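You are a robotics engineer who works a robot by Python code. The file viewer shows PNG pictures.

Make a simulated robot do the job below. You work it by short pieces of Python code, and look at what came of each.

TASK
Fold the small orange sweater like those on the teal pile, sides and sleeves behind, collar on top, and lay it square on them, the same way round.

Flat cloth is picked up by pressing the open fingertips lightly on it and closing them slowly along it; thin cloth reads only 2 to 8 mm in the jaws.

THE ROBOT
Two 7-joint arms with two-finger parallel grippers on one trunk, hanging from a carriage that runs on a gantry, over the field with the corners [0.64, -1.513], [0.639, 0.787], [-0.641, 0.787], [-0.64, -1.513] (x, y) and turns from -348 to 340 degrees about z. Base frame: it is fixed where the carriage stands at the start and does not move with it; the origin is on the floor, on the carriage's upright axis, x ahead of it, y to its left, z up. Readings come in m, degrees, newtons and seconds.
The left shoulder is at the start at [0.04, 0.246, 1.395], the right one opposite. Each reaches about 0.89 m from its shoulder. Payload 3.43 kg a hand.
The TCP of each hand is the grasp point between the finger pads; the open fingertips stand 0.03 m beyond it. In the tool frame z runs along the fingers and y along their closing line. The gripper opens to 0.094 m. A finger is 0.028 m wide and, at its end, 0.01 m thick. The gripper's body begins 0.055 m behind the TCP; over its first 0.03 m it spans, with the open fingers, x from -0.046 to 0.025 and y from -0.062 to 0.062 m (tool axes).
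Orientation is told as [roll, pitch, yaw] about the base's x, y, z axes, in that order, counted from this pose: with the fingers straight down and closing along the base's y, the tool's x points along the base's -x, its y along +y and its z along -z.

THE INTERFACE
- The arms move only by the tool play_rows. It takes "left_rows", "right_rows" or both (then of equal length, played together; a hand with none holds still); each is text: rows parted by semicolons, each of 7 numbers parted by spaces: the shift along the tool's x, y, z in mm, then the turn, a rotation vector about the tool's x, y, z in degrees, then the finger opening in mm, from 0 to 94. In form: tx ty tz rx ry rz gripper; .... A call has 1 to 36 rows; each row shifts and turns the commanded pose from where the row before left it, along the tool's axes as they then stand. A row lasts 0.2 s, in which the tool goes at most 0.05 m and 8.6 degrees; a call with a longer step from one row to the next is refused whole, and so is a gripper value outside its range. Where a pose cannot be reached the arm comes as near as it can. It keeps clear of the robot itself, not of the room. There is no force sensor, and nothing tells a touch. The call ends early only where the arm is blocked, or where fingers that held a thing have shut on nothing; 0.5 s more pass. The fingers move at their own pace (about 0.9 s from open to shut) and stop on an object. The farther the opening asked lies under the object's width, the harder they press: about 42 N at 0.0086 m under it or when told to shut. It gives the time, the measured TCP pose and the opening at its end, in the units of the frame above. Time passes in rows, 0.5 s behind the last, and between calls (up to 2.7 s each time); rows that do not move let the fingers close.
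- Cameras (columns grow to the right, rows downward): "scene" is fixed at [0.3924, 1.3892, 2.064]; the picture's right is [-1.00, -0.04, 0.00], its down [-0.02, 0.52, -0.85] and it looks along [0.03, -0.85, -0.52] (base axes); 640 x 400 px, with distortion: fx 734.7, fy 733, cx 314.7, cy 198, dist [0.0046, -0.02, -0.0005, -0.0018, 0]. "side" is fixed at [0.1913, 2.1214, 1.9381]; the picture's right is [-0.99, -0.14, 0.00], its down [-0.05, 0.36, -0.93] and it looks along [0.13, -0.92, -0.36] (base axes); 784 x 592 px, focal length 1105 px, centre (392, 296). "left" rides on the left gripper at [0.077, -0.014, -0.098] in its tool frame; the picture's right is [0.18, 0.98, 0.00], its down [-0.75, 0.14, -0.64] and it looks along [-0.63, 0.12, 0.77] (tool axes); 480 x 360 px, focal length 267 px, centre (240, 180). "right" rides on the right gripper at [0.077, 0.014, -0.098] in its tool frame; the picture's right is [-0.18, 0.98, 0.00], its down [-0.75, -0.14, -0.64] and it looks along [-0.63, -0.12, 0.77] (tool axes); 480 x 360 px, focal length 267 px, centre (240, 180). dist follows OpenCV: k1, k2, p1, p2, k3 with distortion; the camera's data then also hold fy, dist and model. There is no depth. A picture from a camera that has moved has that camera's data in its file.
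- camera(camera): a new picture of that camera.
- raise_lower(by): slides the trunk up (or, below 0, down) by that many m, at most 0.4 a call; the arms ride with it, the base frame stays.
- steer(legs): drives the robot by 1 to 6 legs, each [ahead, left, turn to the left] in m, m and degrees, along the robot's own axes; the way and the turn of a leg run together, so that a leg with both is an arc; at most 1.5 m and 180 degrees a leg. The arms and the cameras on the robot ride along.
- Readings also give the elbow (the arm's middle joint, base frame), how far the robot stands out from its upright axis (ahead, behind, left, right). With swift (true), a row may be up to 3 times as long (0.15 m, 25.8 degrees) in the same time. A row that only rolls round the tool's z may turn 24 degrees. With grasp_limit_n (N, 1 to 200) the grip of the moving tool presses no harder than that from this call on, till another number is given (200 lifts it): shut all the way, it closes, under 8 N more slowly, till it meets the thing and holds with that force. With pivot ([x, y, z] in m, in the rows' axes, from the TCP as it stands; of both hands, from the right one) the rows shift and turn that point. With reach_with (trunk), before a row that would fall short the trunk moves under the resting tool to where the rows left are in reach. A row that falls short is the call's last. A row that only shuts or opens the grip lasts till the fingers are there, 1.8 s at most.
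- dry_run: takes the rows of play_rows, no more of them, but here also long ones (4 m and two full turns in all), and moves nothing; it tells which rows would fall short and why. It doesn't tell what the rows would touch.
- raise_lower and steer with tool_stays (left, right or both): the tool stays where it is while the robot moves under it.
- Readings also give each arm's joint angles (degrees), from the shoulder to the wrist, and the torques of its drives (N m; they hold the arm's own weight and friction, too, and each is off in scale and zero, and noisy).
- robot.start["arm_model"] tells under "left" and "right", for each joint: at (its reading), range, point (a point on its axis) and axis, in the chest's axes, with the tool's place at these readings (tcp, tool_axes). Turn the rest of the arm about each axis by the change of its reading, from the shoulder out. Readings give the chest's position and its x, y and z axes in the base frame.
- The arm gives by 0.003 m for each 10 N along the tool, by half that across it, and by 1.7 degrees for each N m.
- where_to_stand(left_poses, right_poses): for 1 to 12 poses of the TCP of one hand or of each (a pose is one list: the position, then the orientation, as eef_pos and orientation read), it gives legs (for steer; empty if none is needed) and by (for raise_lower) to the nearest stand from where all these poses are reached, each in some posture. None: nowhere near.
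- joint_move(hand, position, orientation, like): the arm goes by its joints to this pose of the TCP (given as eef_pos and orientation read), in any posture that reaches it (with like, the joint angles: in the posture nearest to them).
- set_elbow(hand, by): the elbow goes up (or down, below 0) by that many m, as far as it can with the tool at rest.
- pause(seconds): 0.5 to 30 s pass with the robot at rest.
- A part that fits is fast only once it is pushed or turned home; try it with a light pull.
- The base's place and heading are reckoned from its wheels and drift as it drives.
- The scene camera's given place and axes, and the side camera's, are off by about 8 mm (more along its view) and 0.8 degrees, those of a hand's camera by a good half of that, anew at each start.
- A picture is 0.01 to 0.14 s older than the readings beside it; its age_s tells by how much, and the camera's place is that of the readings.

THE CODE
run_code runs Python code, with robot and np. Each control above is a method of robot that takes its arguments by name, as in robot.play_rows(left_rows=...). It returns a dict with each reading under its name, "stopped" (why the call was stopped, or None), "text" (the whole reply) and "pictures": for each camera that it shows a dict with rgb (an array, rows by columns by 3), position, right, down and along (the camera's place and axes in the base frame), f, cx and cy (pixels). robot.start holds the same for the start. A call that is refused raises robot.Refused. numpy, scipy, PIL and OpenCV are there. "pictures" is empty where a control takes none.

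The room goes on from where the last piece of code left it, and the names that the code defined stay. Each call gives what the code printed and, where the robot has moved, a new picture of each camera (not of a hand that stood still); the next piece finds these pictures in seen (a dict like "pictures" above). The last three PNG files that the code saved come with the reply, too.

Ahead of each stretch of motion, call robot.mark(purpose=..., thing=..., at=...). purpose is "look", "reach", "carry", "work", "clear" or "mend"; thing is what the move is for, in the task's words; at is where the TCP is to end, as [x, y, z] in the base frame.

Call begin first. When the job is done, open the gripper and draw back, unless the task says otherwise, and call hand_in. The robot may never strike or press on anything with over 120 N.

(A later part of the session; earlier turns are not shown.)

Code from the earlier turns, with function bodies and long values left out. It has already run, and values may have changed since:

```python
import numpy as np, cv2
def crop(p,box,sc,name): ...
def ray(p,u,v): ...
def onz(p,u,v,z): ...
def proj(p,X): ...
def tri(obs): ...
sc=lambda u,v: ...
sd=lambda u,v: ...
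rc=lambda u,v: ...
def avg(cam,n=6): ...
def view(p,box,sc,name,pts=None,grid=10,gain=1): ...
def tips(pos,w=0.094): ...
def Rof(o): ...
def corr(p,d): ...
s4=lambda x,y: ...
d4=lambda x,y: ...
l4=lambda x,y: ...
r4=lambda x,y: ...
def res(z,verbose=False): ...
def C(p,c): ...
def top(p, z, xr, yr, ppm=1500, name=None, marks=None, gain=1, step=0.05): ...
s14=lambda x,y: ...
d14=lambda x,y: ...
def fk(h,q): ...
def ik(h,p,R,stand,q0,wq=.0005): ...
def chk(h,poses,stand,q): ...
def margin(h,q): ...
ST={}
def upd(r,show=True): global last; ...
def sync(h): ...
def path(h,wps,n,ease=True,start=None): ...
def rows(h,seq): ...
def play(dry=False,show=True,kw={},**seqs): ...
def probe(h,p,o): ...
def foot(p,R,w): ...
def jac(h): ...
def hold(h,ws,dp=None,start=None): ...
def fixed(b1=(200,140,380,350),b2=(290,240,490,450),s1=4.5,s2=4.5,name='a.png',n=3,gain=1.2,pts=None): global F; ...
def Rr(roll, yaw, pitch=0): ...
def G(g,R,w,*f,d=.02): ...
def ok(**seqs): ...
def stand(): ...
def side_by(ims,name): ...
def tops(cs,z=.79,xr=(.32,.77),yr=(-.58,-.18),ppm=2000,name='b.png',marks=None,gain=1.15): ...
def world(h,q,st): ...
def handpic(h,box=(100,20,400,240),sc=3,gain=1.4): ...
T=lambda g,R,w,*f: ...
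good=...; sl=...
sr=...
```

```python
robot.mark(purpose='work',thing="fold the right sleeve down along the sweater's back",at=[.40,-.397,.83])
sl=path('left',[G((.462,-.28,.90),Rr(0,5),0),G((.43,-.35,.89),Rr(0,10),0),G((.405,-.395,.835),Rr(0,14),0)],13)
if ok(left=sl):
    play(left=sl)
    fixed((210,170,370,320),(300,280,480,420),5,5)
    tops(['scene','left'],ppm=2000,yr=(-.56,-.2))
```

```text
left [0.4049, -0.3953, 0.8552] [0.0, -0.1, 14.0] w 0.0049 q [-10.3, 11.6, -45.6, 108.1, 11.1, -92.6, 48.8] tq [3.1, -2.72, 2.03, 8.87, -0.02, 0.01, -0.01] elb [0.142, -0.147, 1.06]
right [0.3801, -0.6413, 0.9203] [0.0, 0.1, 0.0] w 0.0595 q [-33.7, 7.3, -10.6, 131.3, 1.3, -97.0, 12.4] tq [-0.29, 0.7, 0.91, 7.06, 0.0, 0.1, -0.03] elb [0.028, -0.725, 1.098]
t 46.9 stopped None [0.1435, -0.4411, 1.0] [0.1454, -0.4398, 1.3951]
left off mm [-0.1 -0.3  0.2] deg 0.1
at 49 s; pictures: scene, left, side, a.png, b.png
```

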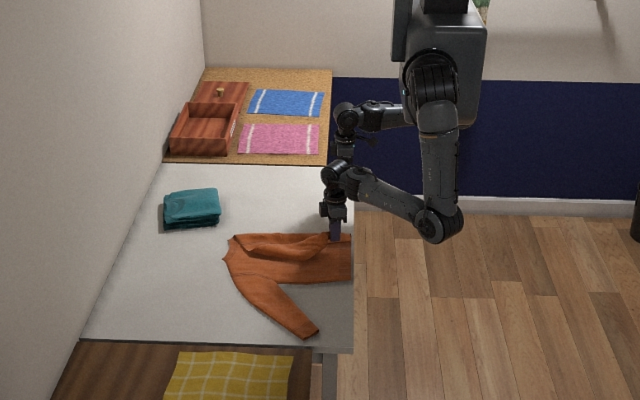

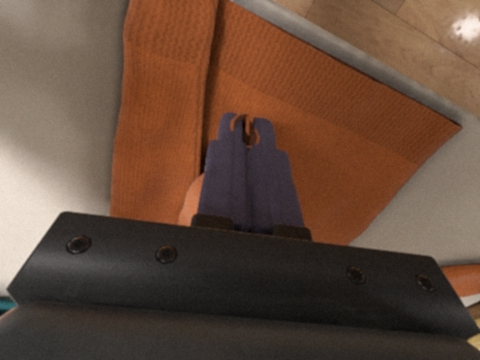

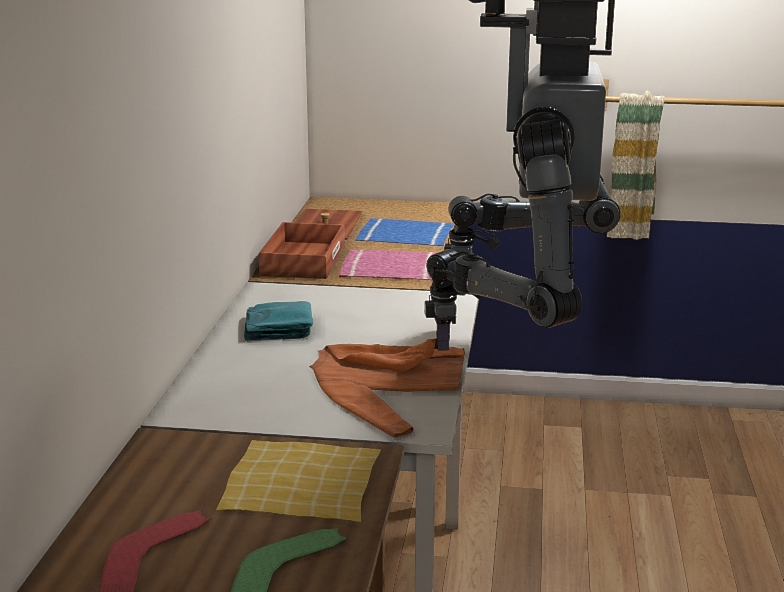

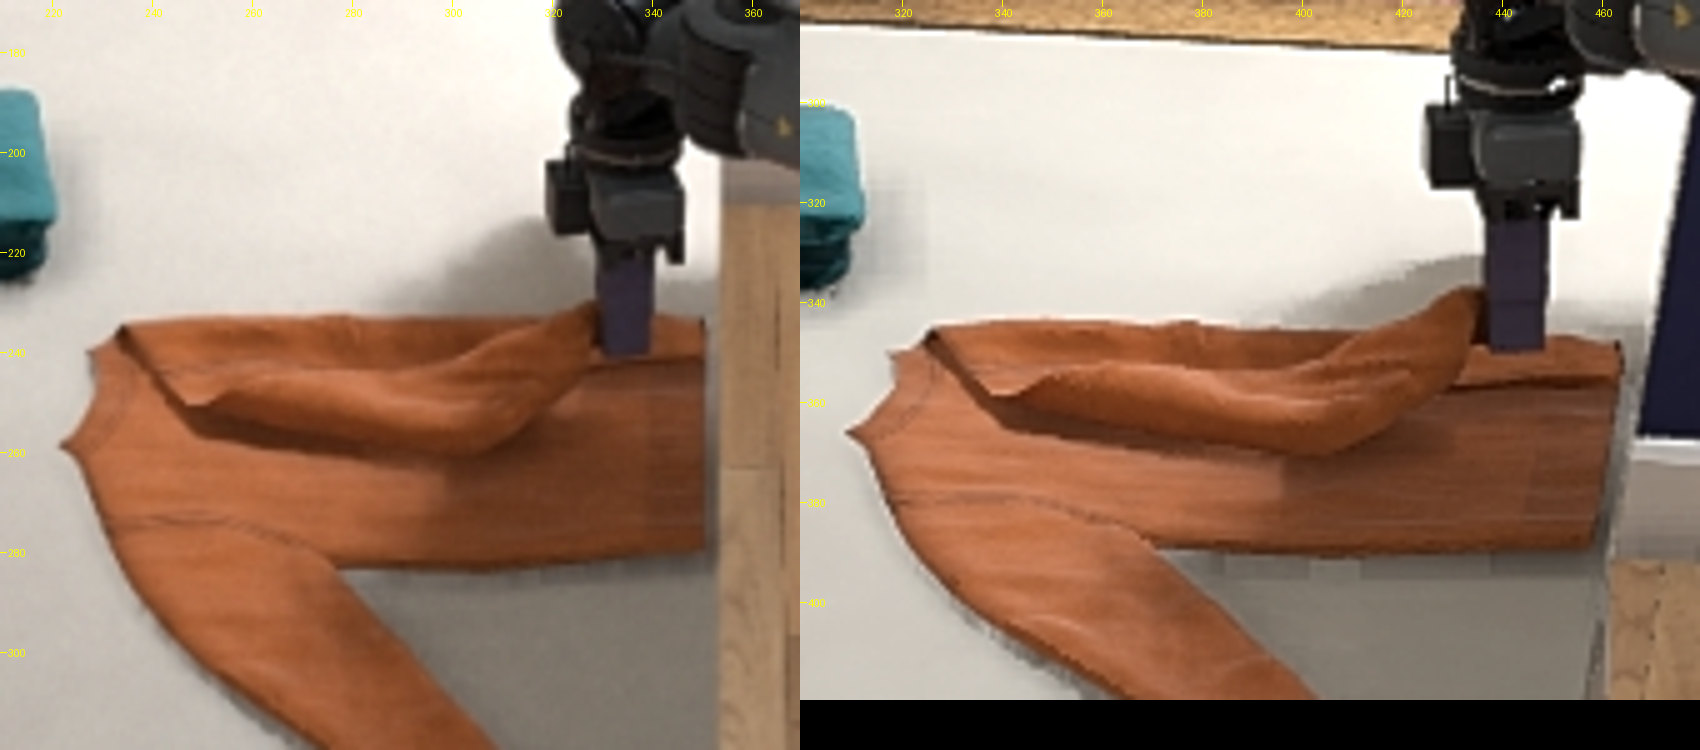

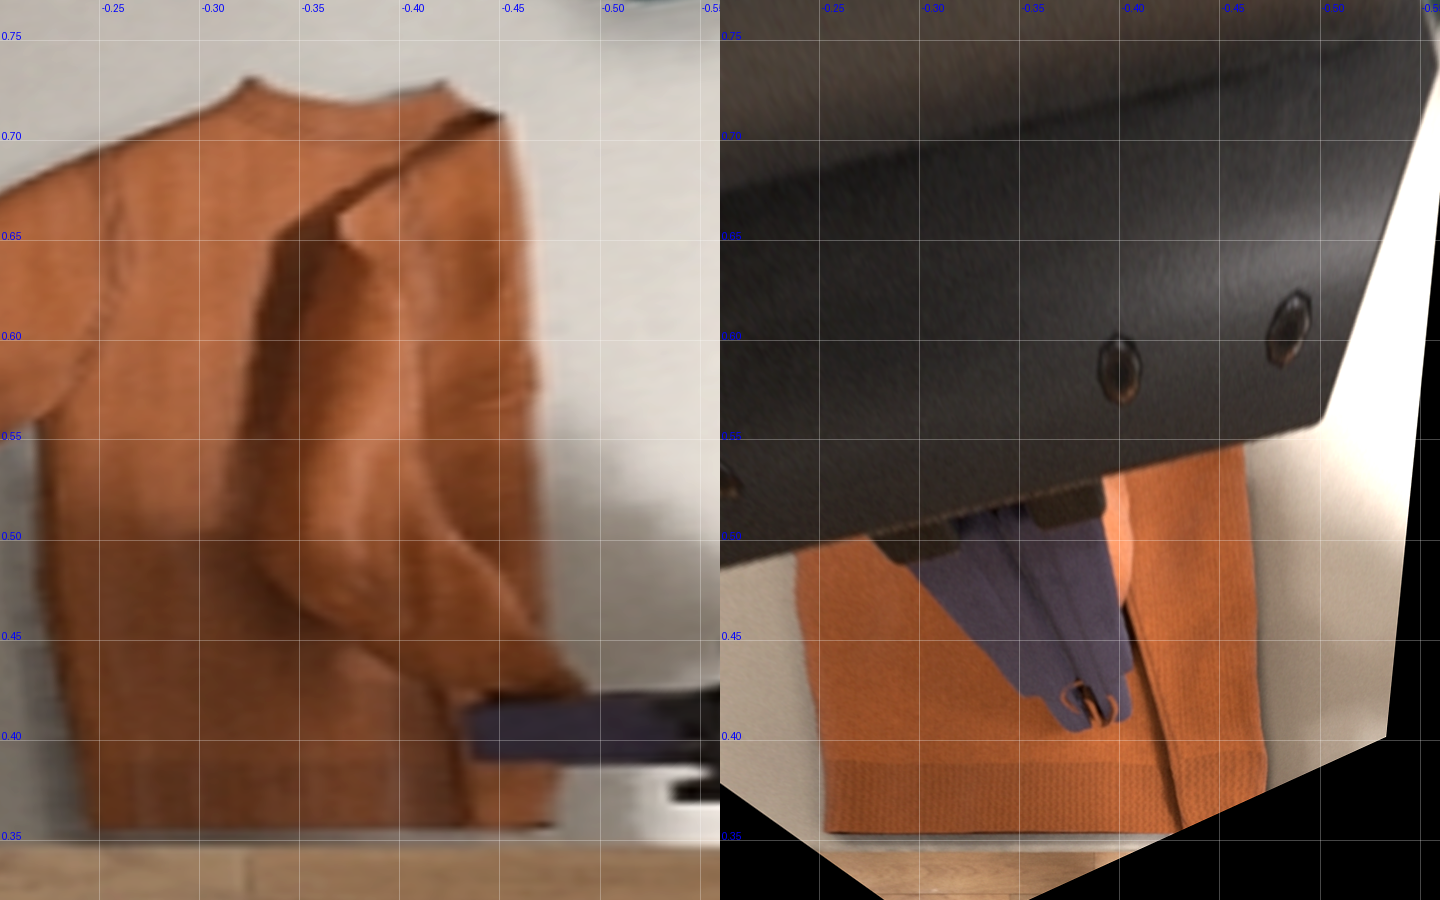

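```python
sl=path('left',[G((.397,-.408,.801),Rr(0,12),0)],4)
play(left=sl,show=False)
robot.mark(purpose='clear',thing="the sweater's right cuff",at=[.40,-.19,.93])
sl=hold('left',[25,45,58],dp=[0,0,.004])
sl+=path('left',[((.397,-.405,.87),(0,0,10),58),((.39,-.33,.92),(0,0,5),50),((.385,-.19,.925),(0,0,0),42)],11,start=sl[-1])
if ok(left=sl):
    play(left=sl)
    fixed((210,170,370,320),(300,280,480,420),5,5)
    tops(['scene','left','right'],ppm=1600,yr=(-.56,-.2))
```

```text
left off mm [-0.4 -0.2 -0. ] deg 0.4
left [0.3851, -0.1901, 0.9249] [0.2, -0.1, -0.2] w 0.0413 q [-32.9, 4.9, -4.5, 131.3, 10.3, -98.2, -4.8] tq [-0.19, 0.0, 2.56, 8.84, 0.02, 0.08, 0.03] elb [0.024, -0.169, 1.094]
right [0.3801, -0.6412, 0.9203] [0.0, 0.1, 0.0] w 0.0595 q [-33.7, 7.3, -10.6, 131.3, 1.3, -97.0, 12.4] tq [0.08, 1.58, 0.9, 7.01, 0.0, 0.04, 0.0] elb [0.028, -0.725, 1.098]
t 56.7 stopped None [0.1435, -0.4411, 1.0] [0.1454, -0.4398, 1.395]
left off mm [ 0.1 -0.1 -0.1] deg 0.3
at 57 s; pictures: scene, left, side, a.png, b.png
```

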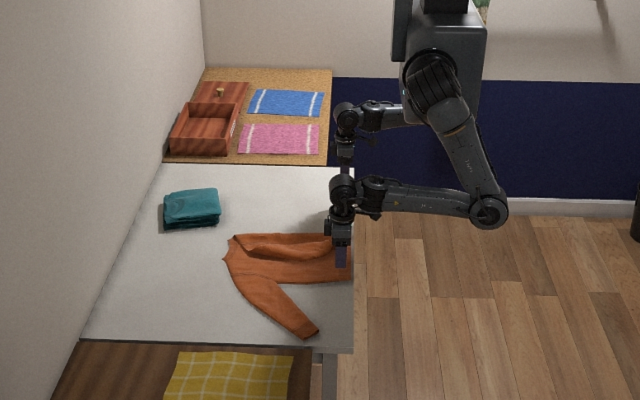

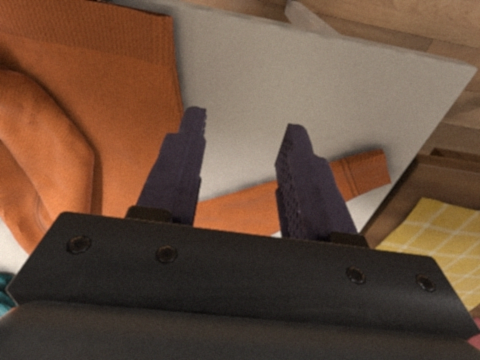

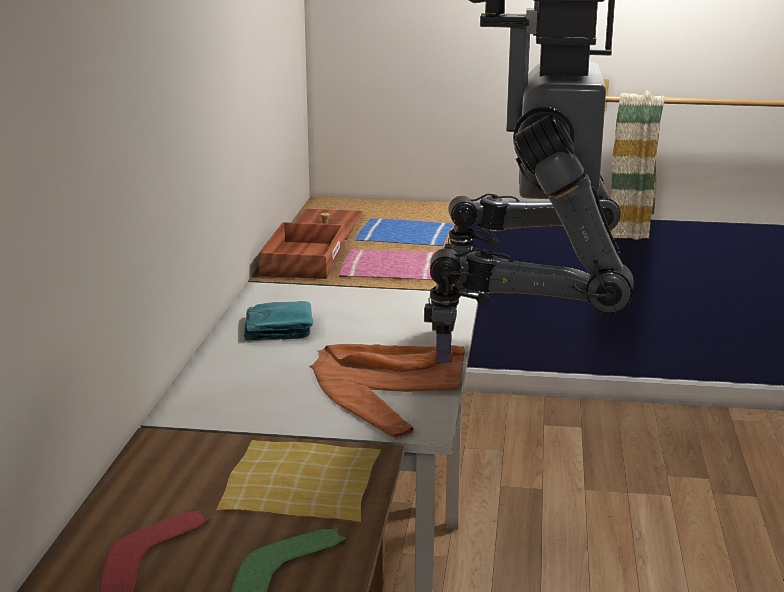

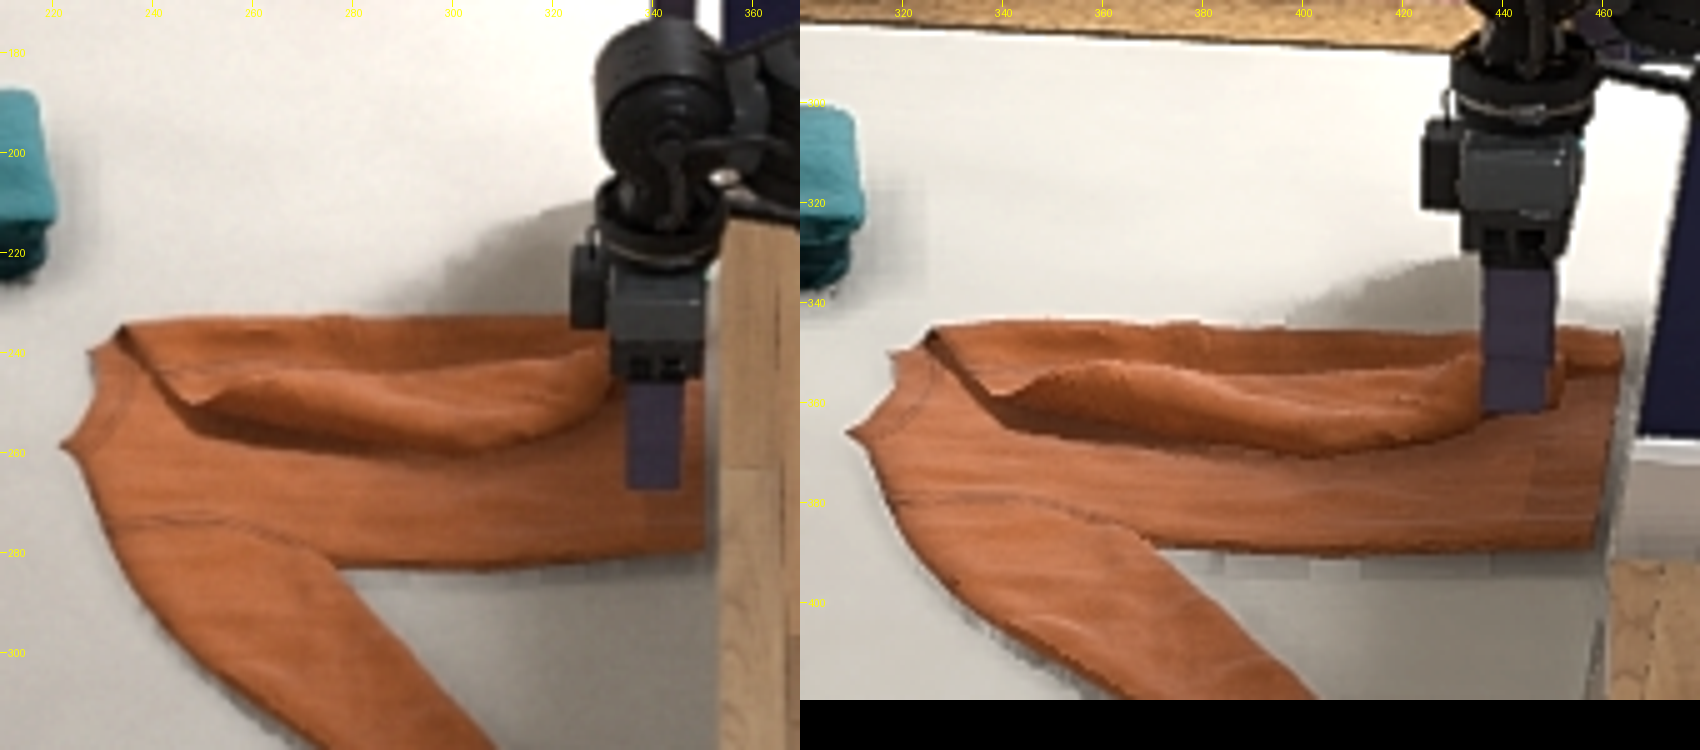

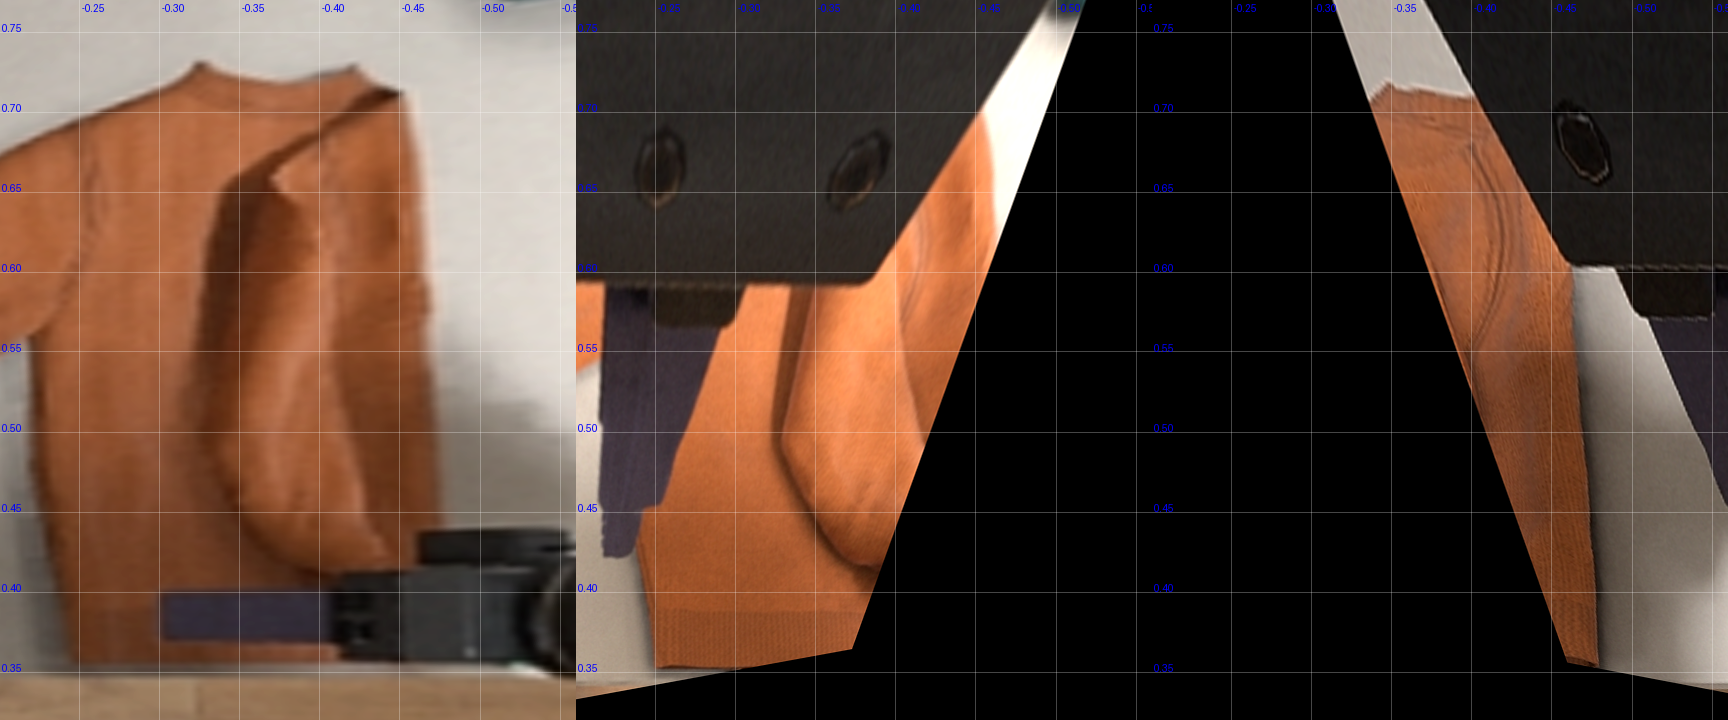

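```python
robot.mark(purpose='reach',thing="the orange sweater's left cuff",at=[.468,-.03,.809])
r=robot.steer(legs=[[.008,.425,-.6]]);upd(r);sync('left');sync('right')
sr=path('right',[((.445,-.07,.90),(0,0,-35),70),((.468,-.03,.855),(0,0,-48),72)],10)
if ok(right=sr+path('right',[((.468,-.03,.809),(0,0,-48),72)],3,start=sr[-1])):
    play(right=sr)
    F={}
    top(C(avg('right',1),'right'),.786,(.40,.56),(-.11,.05),ppm=5000,name='a.png',marks=foot(np.array([.468,-.03,.809]),Rof((0,0,-48)),.072),step=.02)
```

```text
left [0.3908, 0.2394, 0.9249] [0.2, -0.1, -0.7] w 0.0413 q [-32.9, 4.9, -4.5, 131.3, 10.3, -98.2, -4.8] tq [-0.2, 0.4, 1.69, 8.56, -0.01, -0.03, -0.03] elb [0.03, 0.263, 1.094]
right [0.382, -0.2117, 0.9202] [0.0, 0.1, -0.5] w 0.0595 q [-33.7, 7.3, -10.6, 131.3, 1.3, -97.0, 12.4] tq [-0.15, 1.42, 0.89, 7.08, 0.0, 0.07, 0.03] elb [0.029, -0.293, 1.098]
t 59.6 stopped None [0.1499, -0.0122, 0.3] [0.149, -0.0083, 1.395]
left [0.3907, 0.2394, 0.9248] [0.2, -0.1, -0.7] w 0.0413 q [-32.9, 4.8, -4.5, 131.3, 10.3, -98.2, -4.8] tq [0.34, 0.25, 1.8, 9.03, -0.02, 0.11, 0.06] elb [0.03, 0.264, 1.094]
right [0.4684, -0.0302, 0.8549] [-0.3, 0.0, -47.8] w 0.0707 q [-3.6, 4.6, -42.4, 99.1, 14.6, -93.8, 76.2] tq [6.3, -4.0, 1.34, 7.34, -0.08, 0.16, -0.05] elb [0.192, -0.26, 1.055]
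t 62.2 stopped None [0.1499, -0.0118, 0.3] [0.1489, -0.0081, 1.395]
right off mm [ 0.4 -0.2 -0.1] deg 0.4
at 62 s; pictures: scene, right, left, side, a.png
```

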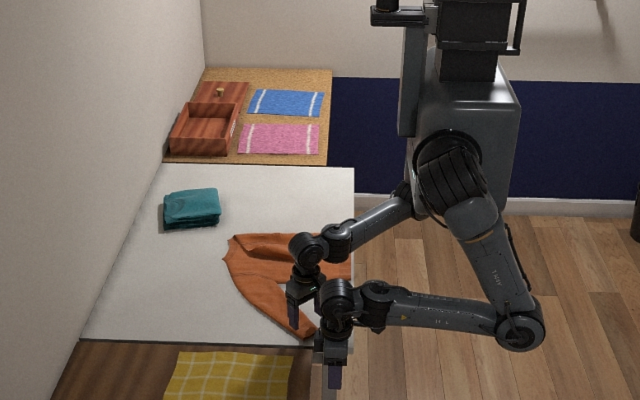

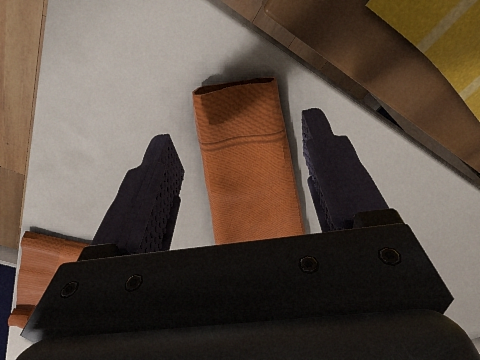

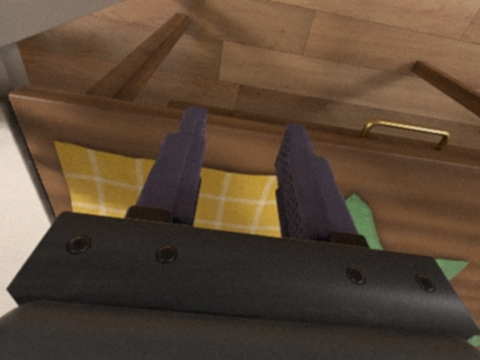

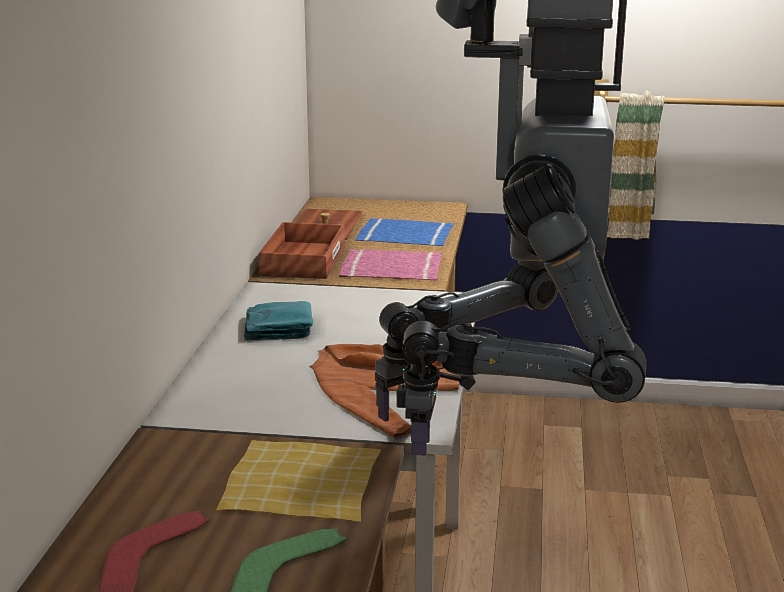

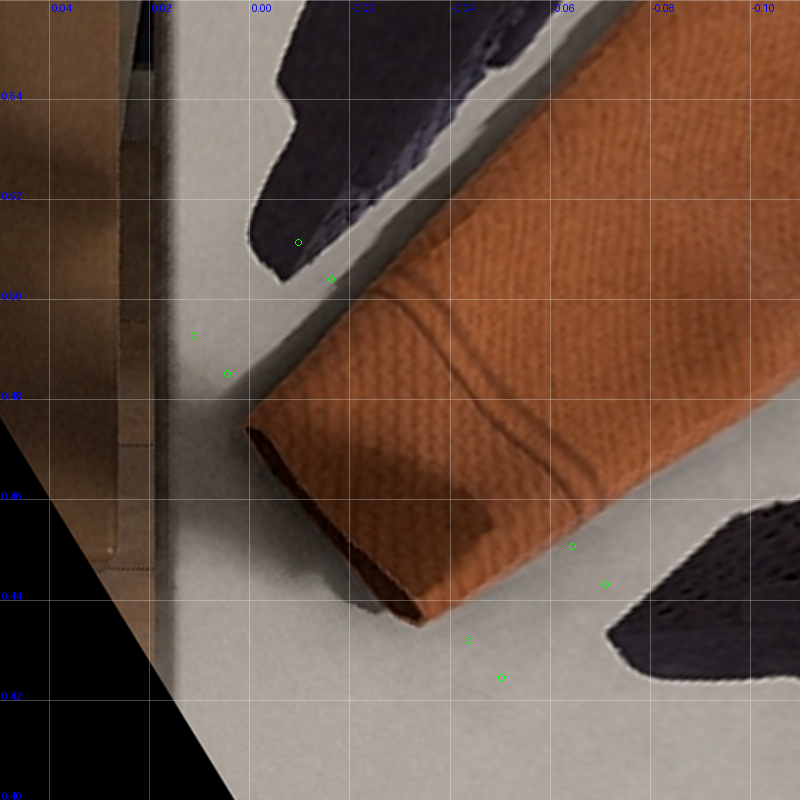

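```python
sr=path('right',[((.4675,-.032,.8085),(0,0,-48),72)],5)
sr+=hold('right',[72,62,52,43,34,25,16,0,0],start=sr[-1])
play(right=sr)
if ST['right']['w']>.002:
    robot.mark(purpose='work',thing="fold the sweater's left side and sleeve over its back",at=[.465,-.43,.95])
    sr=path('right',[((.469,-.038,.84),(0,0,-46),0),((.468,-.062,.895),(0,0,-35),0),G((.467,-.103,.93),Rr(12,-15),0)],10)
    if ok(right=sr):
        play(right=sr)
```

```text
left [0.3908, 0.2392, 0.9248] [0.2, -0.1, -0.7] w 0.0413 q [-32.9, 4.8, -4.5, 131.3, 10.3, -98.2, -4.8] tq [-0.14, 0.54, 2.13, 9.03, -0.05, 0.05, 0.1] elb [0.03, 0.264, 1.094]
right [0.4681, -0.0319, 0.8102] [0.0, 0.0, -47.8] w 0.0066 q [-4.7, 2.7, -40.3, 91.6, 14.0, -86.2, 74.5] tq [5.55, -3.8, 0.77, 5.05, -0.01, 0.41, 0.0] elb [0.186, -0.25, 1.055]
t 71.3 stopped None [0.1499, -0.0118, 0.3] [0.149, -0.0082, 1.395]
right off mm [0.6 0.1 1.7] deg 0.2
left [0.3908, 0.2396, 0.9249] [0.2, -0.1, -0.7] w 0.0413 q [-32.9, 4.8, -4.5, 131.3, 10.3, -98.2, -4.8] tq [-0.59, 1.09, 2.37, 8.88, -0.01, 0.08, 0.1] elb [0.03, 0.264, 1.094]
right [0.4677, -0.1072, 0.9496] [11.6, 3.2, -14.8] w 0.0066 q [-17.7, -7.1, -14.6, 121.9, 3.4, -103.8, 23.9] tq [5.03, -2.75, -1.07, 6.52, -0.27, 0.06, 0.04] elb [0.117, -0.205, 1.067]
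t 73.7 stopped None [0.1499, -0.0118, 0.3] [0.149, -0.008, 1.395]
right off mm [ 0.7 -0.   0. ] deg 0.2
at 74 s; pictures: scene, right, side
```

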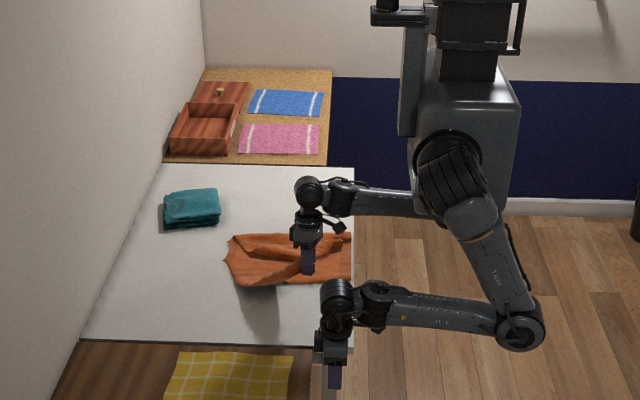

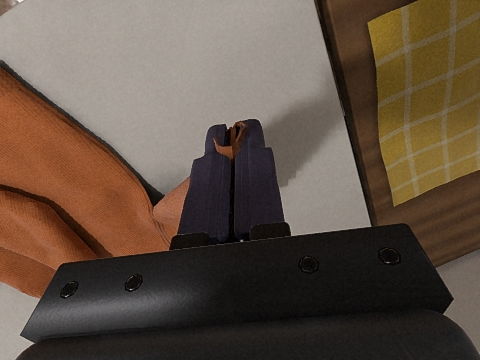

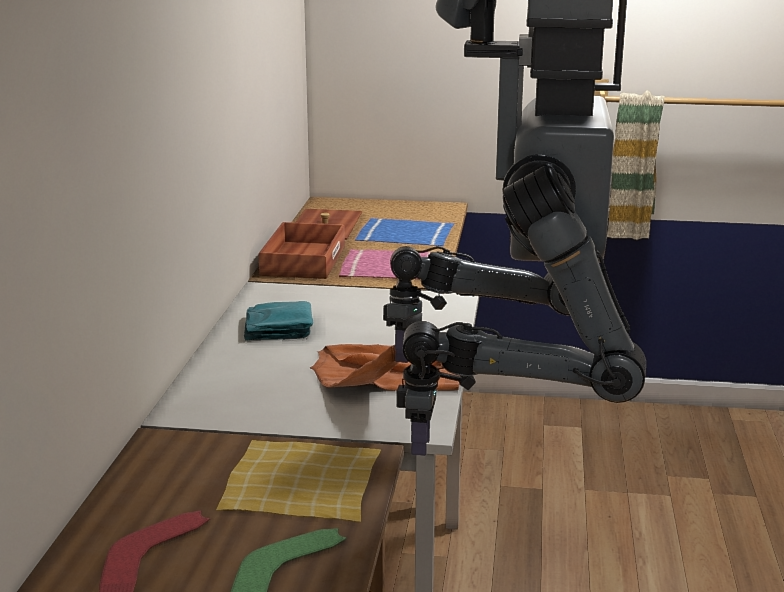

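```python
r=robot.steer(legs=[[0,-.31,0]]);upd(r);sync('left');sync('right')
fixed((210,150,370,320),(300,260,480,420),5,5,n=1)
tops(['scene','left','right'],ppm=1600,yr=(-.56,-.2))
```

```text
left [0.3937, -0.0798, 0.9246] [0.2, -0.1, -1.2] w 0.0413 q [-32.9, 5.0, -4.5, 131.3, 10.3, -98.2, -4.7] tq [0.02, 0.99, 2.22, 8.87, 0.03, 0.1, 0.11] elb [0.033, -0.05, 1.094]
right [0.4672, -0.427, 0.9493] [11.4, 3.2, -15.5] w 0.0066 q [-17.7, -6.9, -14.8, 121.9, 3.5, -103.8, 24.2] tq [4.34, -4.19, -1.22, 6.79, -0.23, 0.11, -0.03] elb [0.116, -0.521, 1.066]
t 76.0 stopped None [0.1505, -0.3246, -0.0] [0.1495, -0.3244, 1.395]
at 78 s; pictures: scene, right, left, side, a.png, b.png
```

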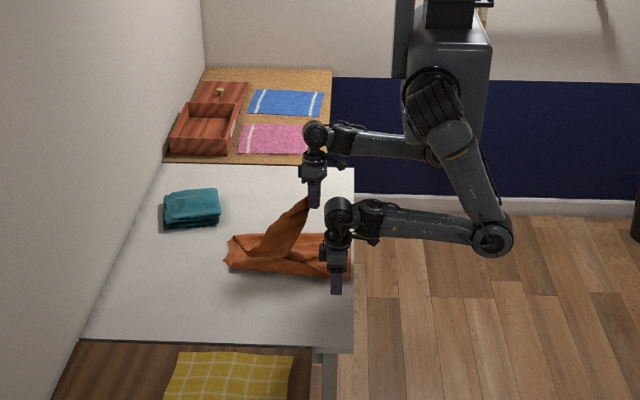

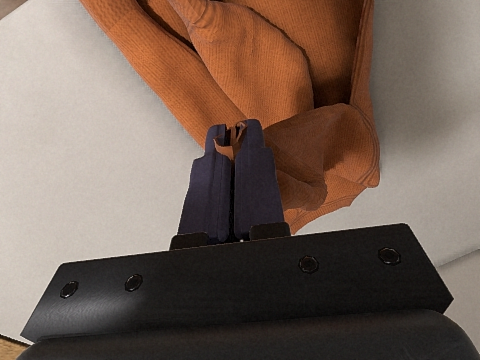

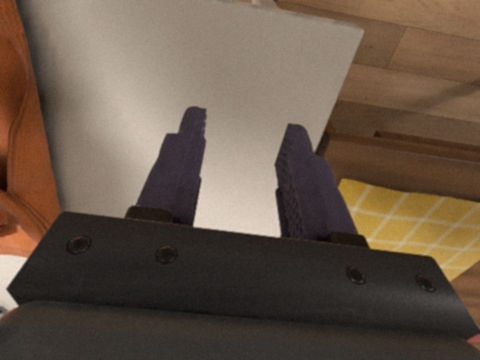

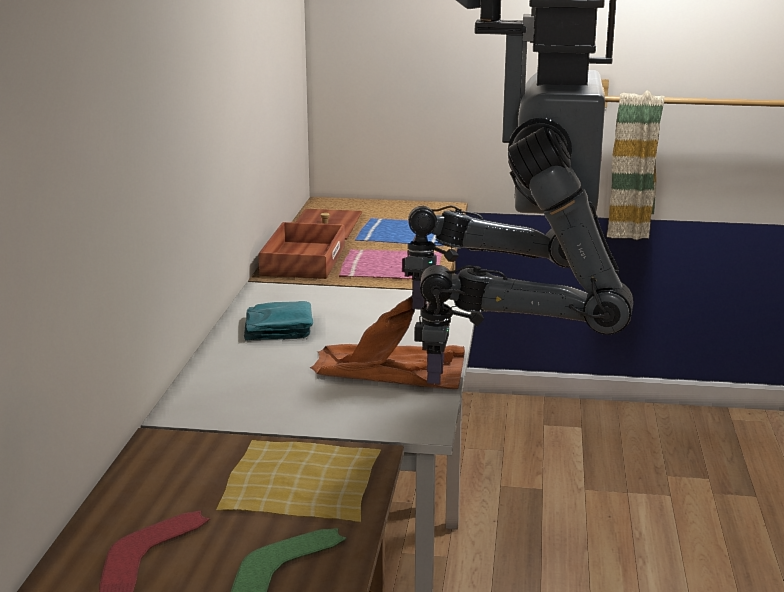

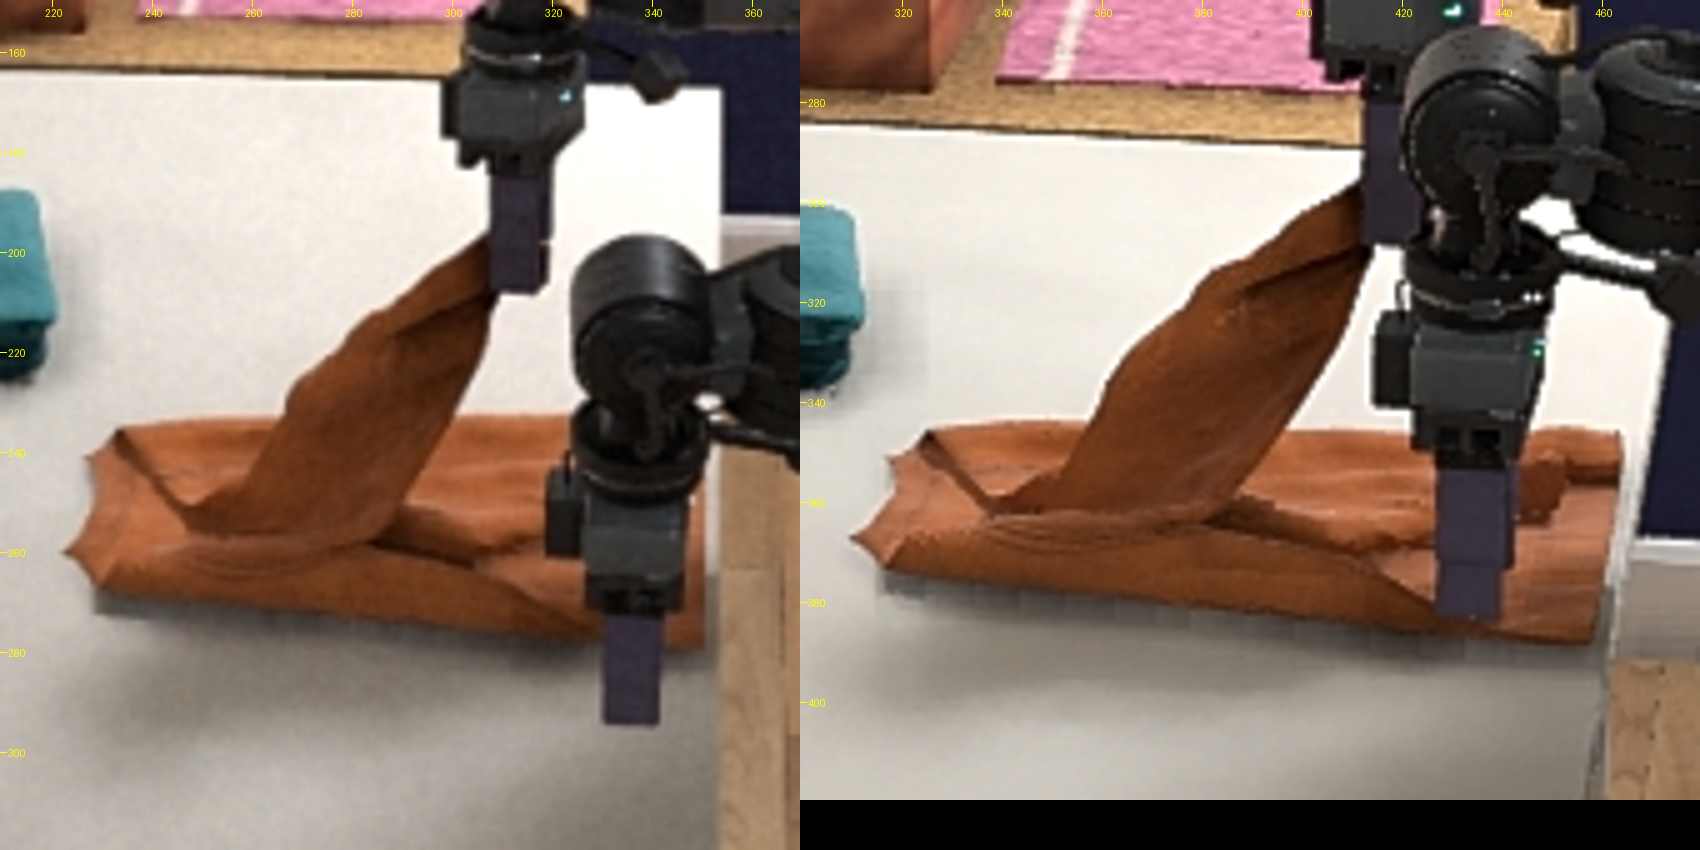

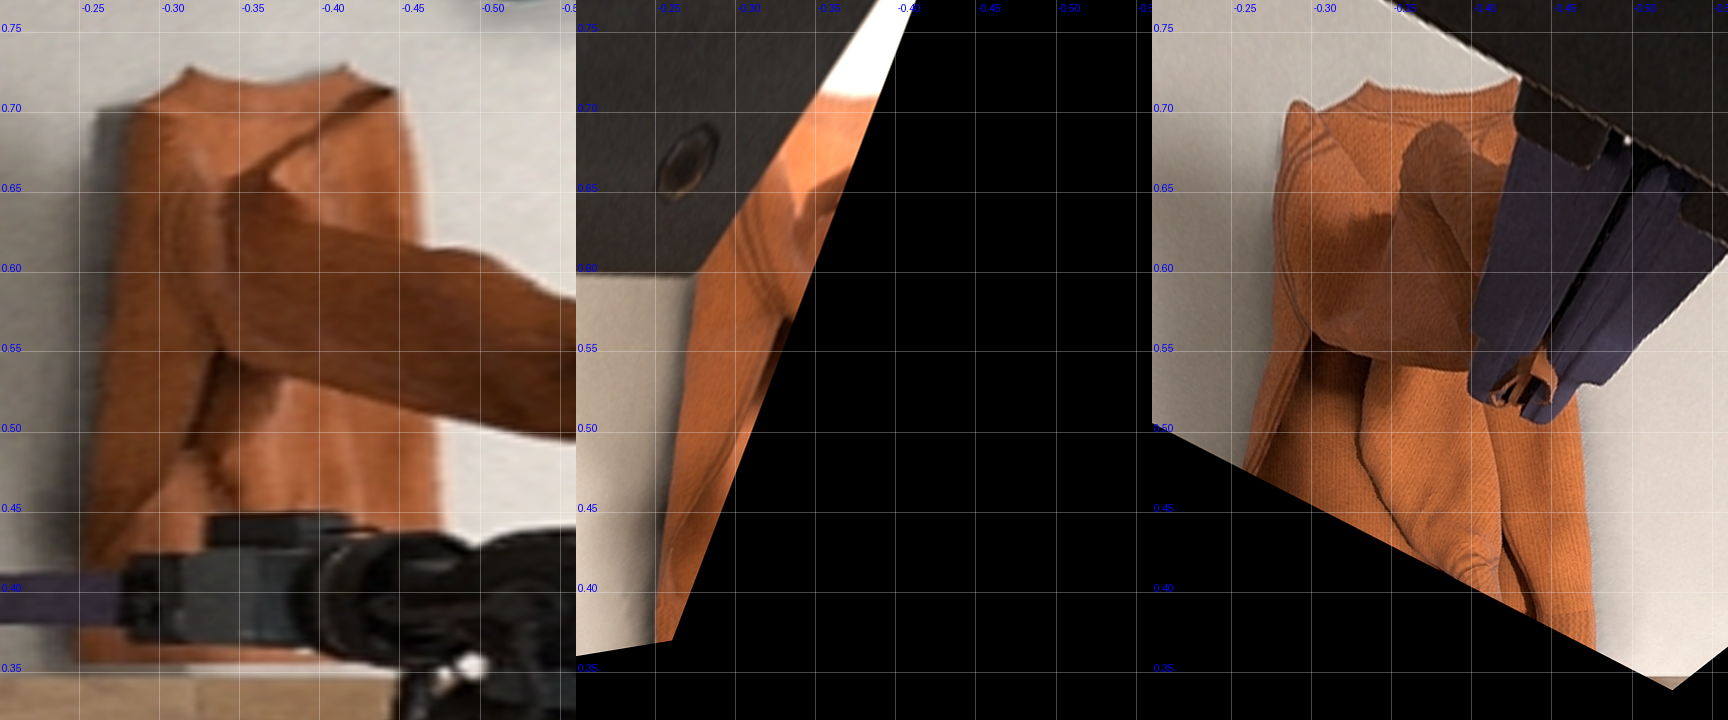

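```python
robot.mark(purpose='reach',thing="the orange sweater's left hem corner",at=[.372,-.252,.8105])
sl=path('left',[((.378,-.22,.885),(0,0,0),40),((.372,-.251,.84),(0,0,0),38),((.372,-.252,.8105),(0,0,0),38)],11)
sl+=hold('left',[38],start=sl[-1])
if ok(left=sl):
    play(left=sl)
    handpic('left',sc=4,gain=1.2).save('a.png')
```

```text
left [0.3722, -0.2506, 0.8124] [0.1, -0.2, -0.2] w 0.0381 q [-17.2, 15.7, -42.5, 107.1, 6.8, -83.9, 38.0] tq [1.03, -1.18, 1.7, 6.85, -0.04, 0.4, 0.06] elb [0.114, -0.006, 1.0709]
right [0.4672, -0.4249, 0.9492] [11.4, 3.2, -15.5] w 0.0066 q [-17.6, -6.8, -14.8, 121.8, 3.5, -103.8, 24.3] tq [4.33, -3.64, -0.76, 6.53, -0.19, 0.17, -0.02] elb [0.116, -0.521, 1.066]
t 81.0 stopped None [0.1505, -0.3244, -0.0] [0.1495, -0.3231, 1.3952]
left off mm [0.2 1.4 1.9] deg 0.3
at 81 s; pictures: scene, left, side, a.png
```

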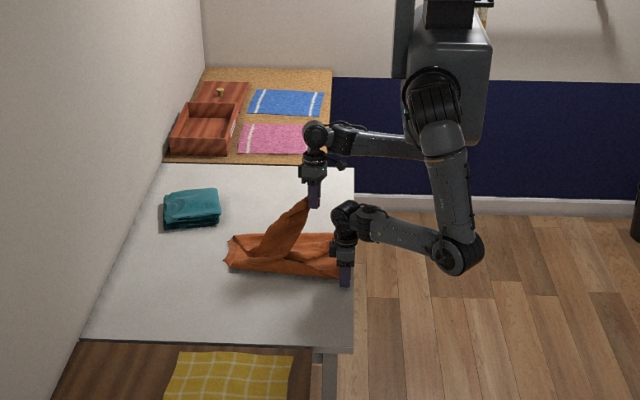

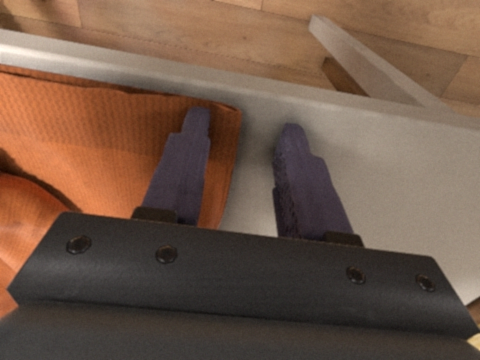

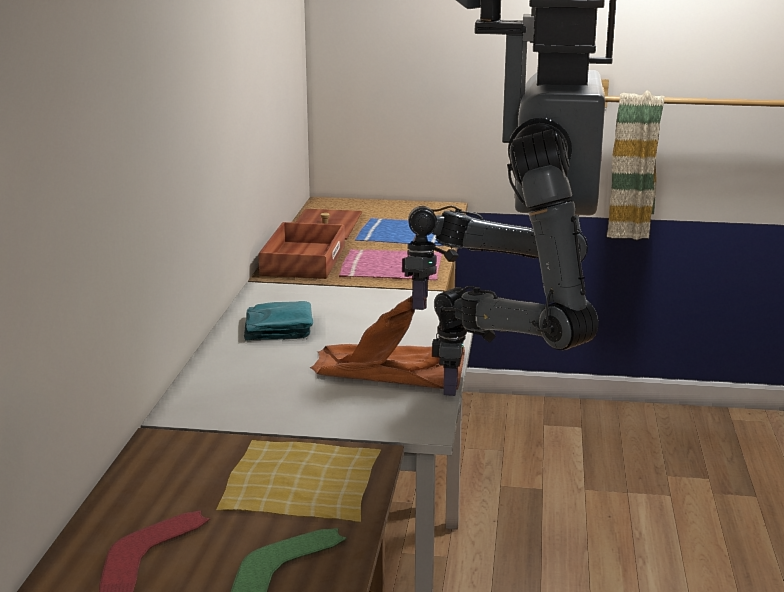

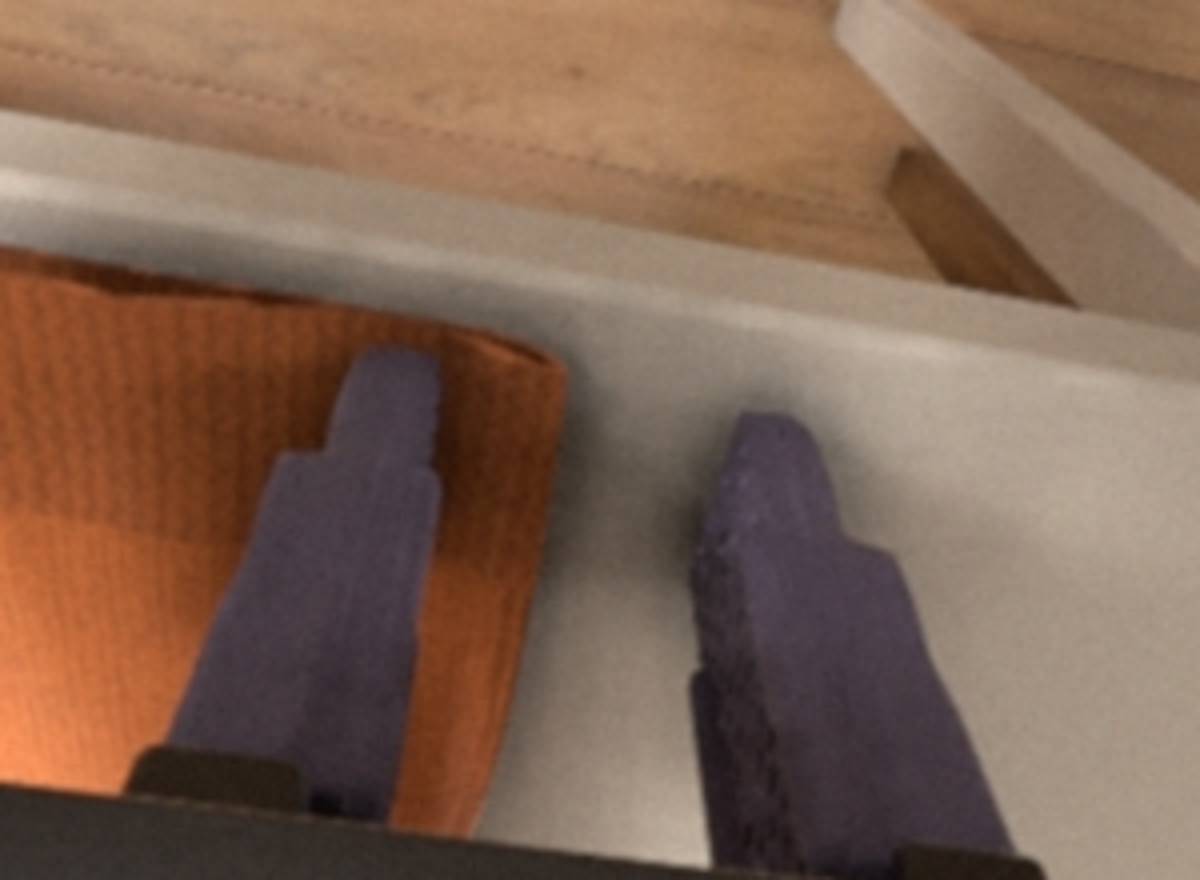

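```python
sq=hold('left',[31,24,17,10],dp=[0,-.015,0]);sq+=hold('left',[0,0],dp=[0,-.002,0],start=sq[-1])
play(left=sq)
if ST['left']['w']>.0012:
    robot.mark(purpose='work',thing="fold the sweater's left side over its back",at=[.372,-.357,.823])
    sl=path('left',[T((.372,-.279,.805),Rr(5,0),0),T((.372,-.308,.816),Rr(16,0),0),T((.372,-.344,.798),Rr(28,0),0)],12)
    for ro in(10,5,0,-5):
        sr=path('right',[G((.475,-.482,.905),Rr((ro+10)/2,-8),0),G((.485,-.525,.865),Rr(ro,0),0)],12)
        good=ok(left=sl,right=sr)
        if good: break
    if good:
        play(left=sl,right=sr)
        fixed((210,150,370,320),(300,260,480,420),5,5,n=1)
        tops(['scene','left','right'],ppm=1600,yr=(-.56,-.2))
```

```text
left [0.3723, -0.2672, 0.8124] [0.0, -0.2, -0.2] w 0.0024 q [-15.1, 15.1, -45.7, 105.7, 7.9, -84.4, 39.8] tq [1.02, -1.44, 1.6, 6.75, -0.12, 0.28, 0.06] elb [0.125, -0.01, 1.068]
right [0.4673, -0.425, 0.9492] [11.4, 3.2, -15.5] w 0.0066 q [-17.6, -6.8, -14.9, 121.8, 3.5, -103.8, 24.3] tq [4.67, -3.13, -0.81, 6.79, -0.2, 0.09, 0.01] elb [0.116, -0.521, 1.066]
t 87.9 stopped None [0.1505, -0.3244, -0.0] [0.1496, -0.3231, 1.395]
left off mm [0.3 1.8 1.9] deg 0.3
left [0.3716, -0.356, 0.8248] [28.0, -0.1, -0.1] w 0.0024 q [11.2, 0.1, -76.8, 80.4, 9.8, -110.4, 64.0] tq [4.88, -6.58, 3.66, 8.22, 0.11, -0.31, 0.06] elb [0.2629, -0.108, 1.064]
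right [0.4857, -0.5265, 0.8848] [10.1, -0.2, -0.2] w 0.0053 q [-16.1, -10.6, 3.3, 113.0, 6.9, -97.0, -13.0] tq [5.07, -0.93, -0.86, 6.99, -0.24, 0.03, 0.03] elb [0.126, -0.509, 1.066]
t 90.8 stopped None [0.1505, -0.3244, -0.0] [0.1495, -0.3232, 1.3953]
left off mm [-0.4  2.1  0.3] deg 0.1
right off mm [0.7 2.  0.1] deg 0.3
at 92 s; pictures: scene, right, left, side, a.png, b.png
```

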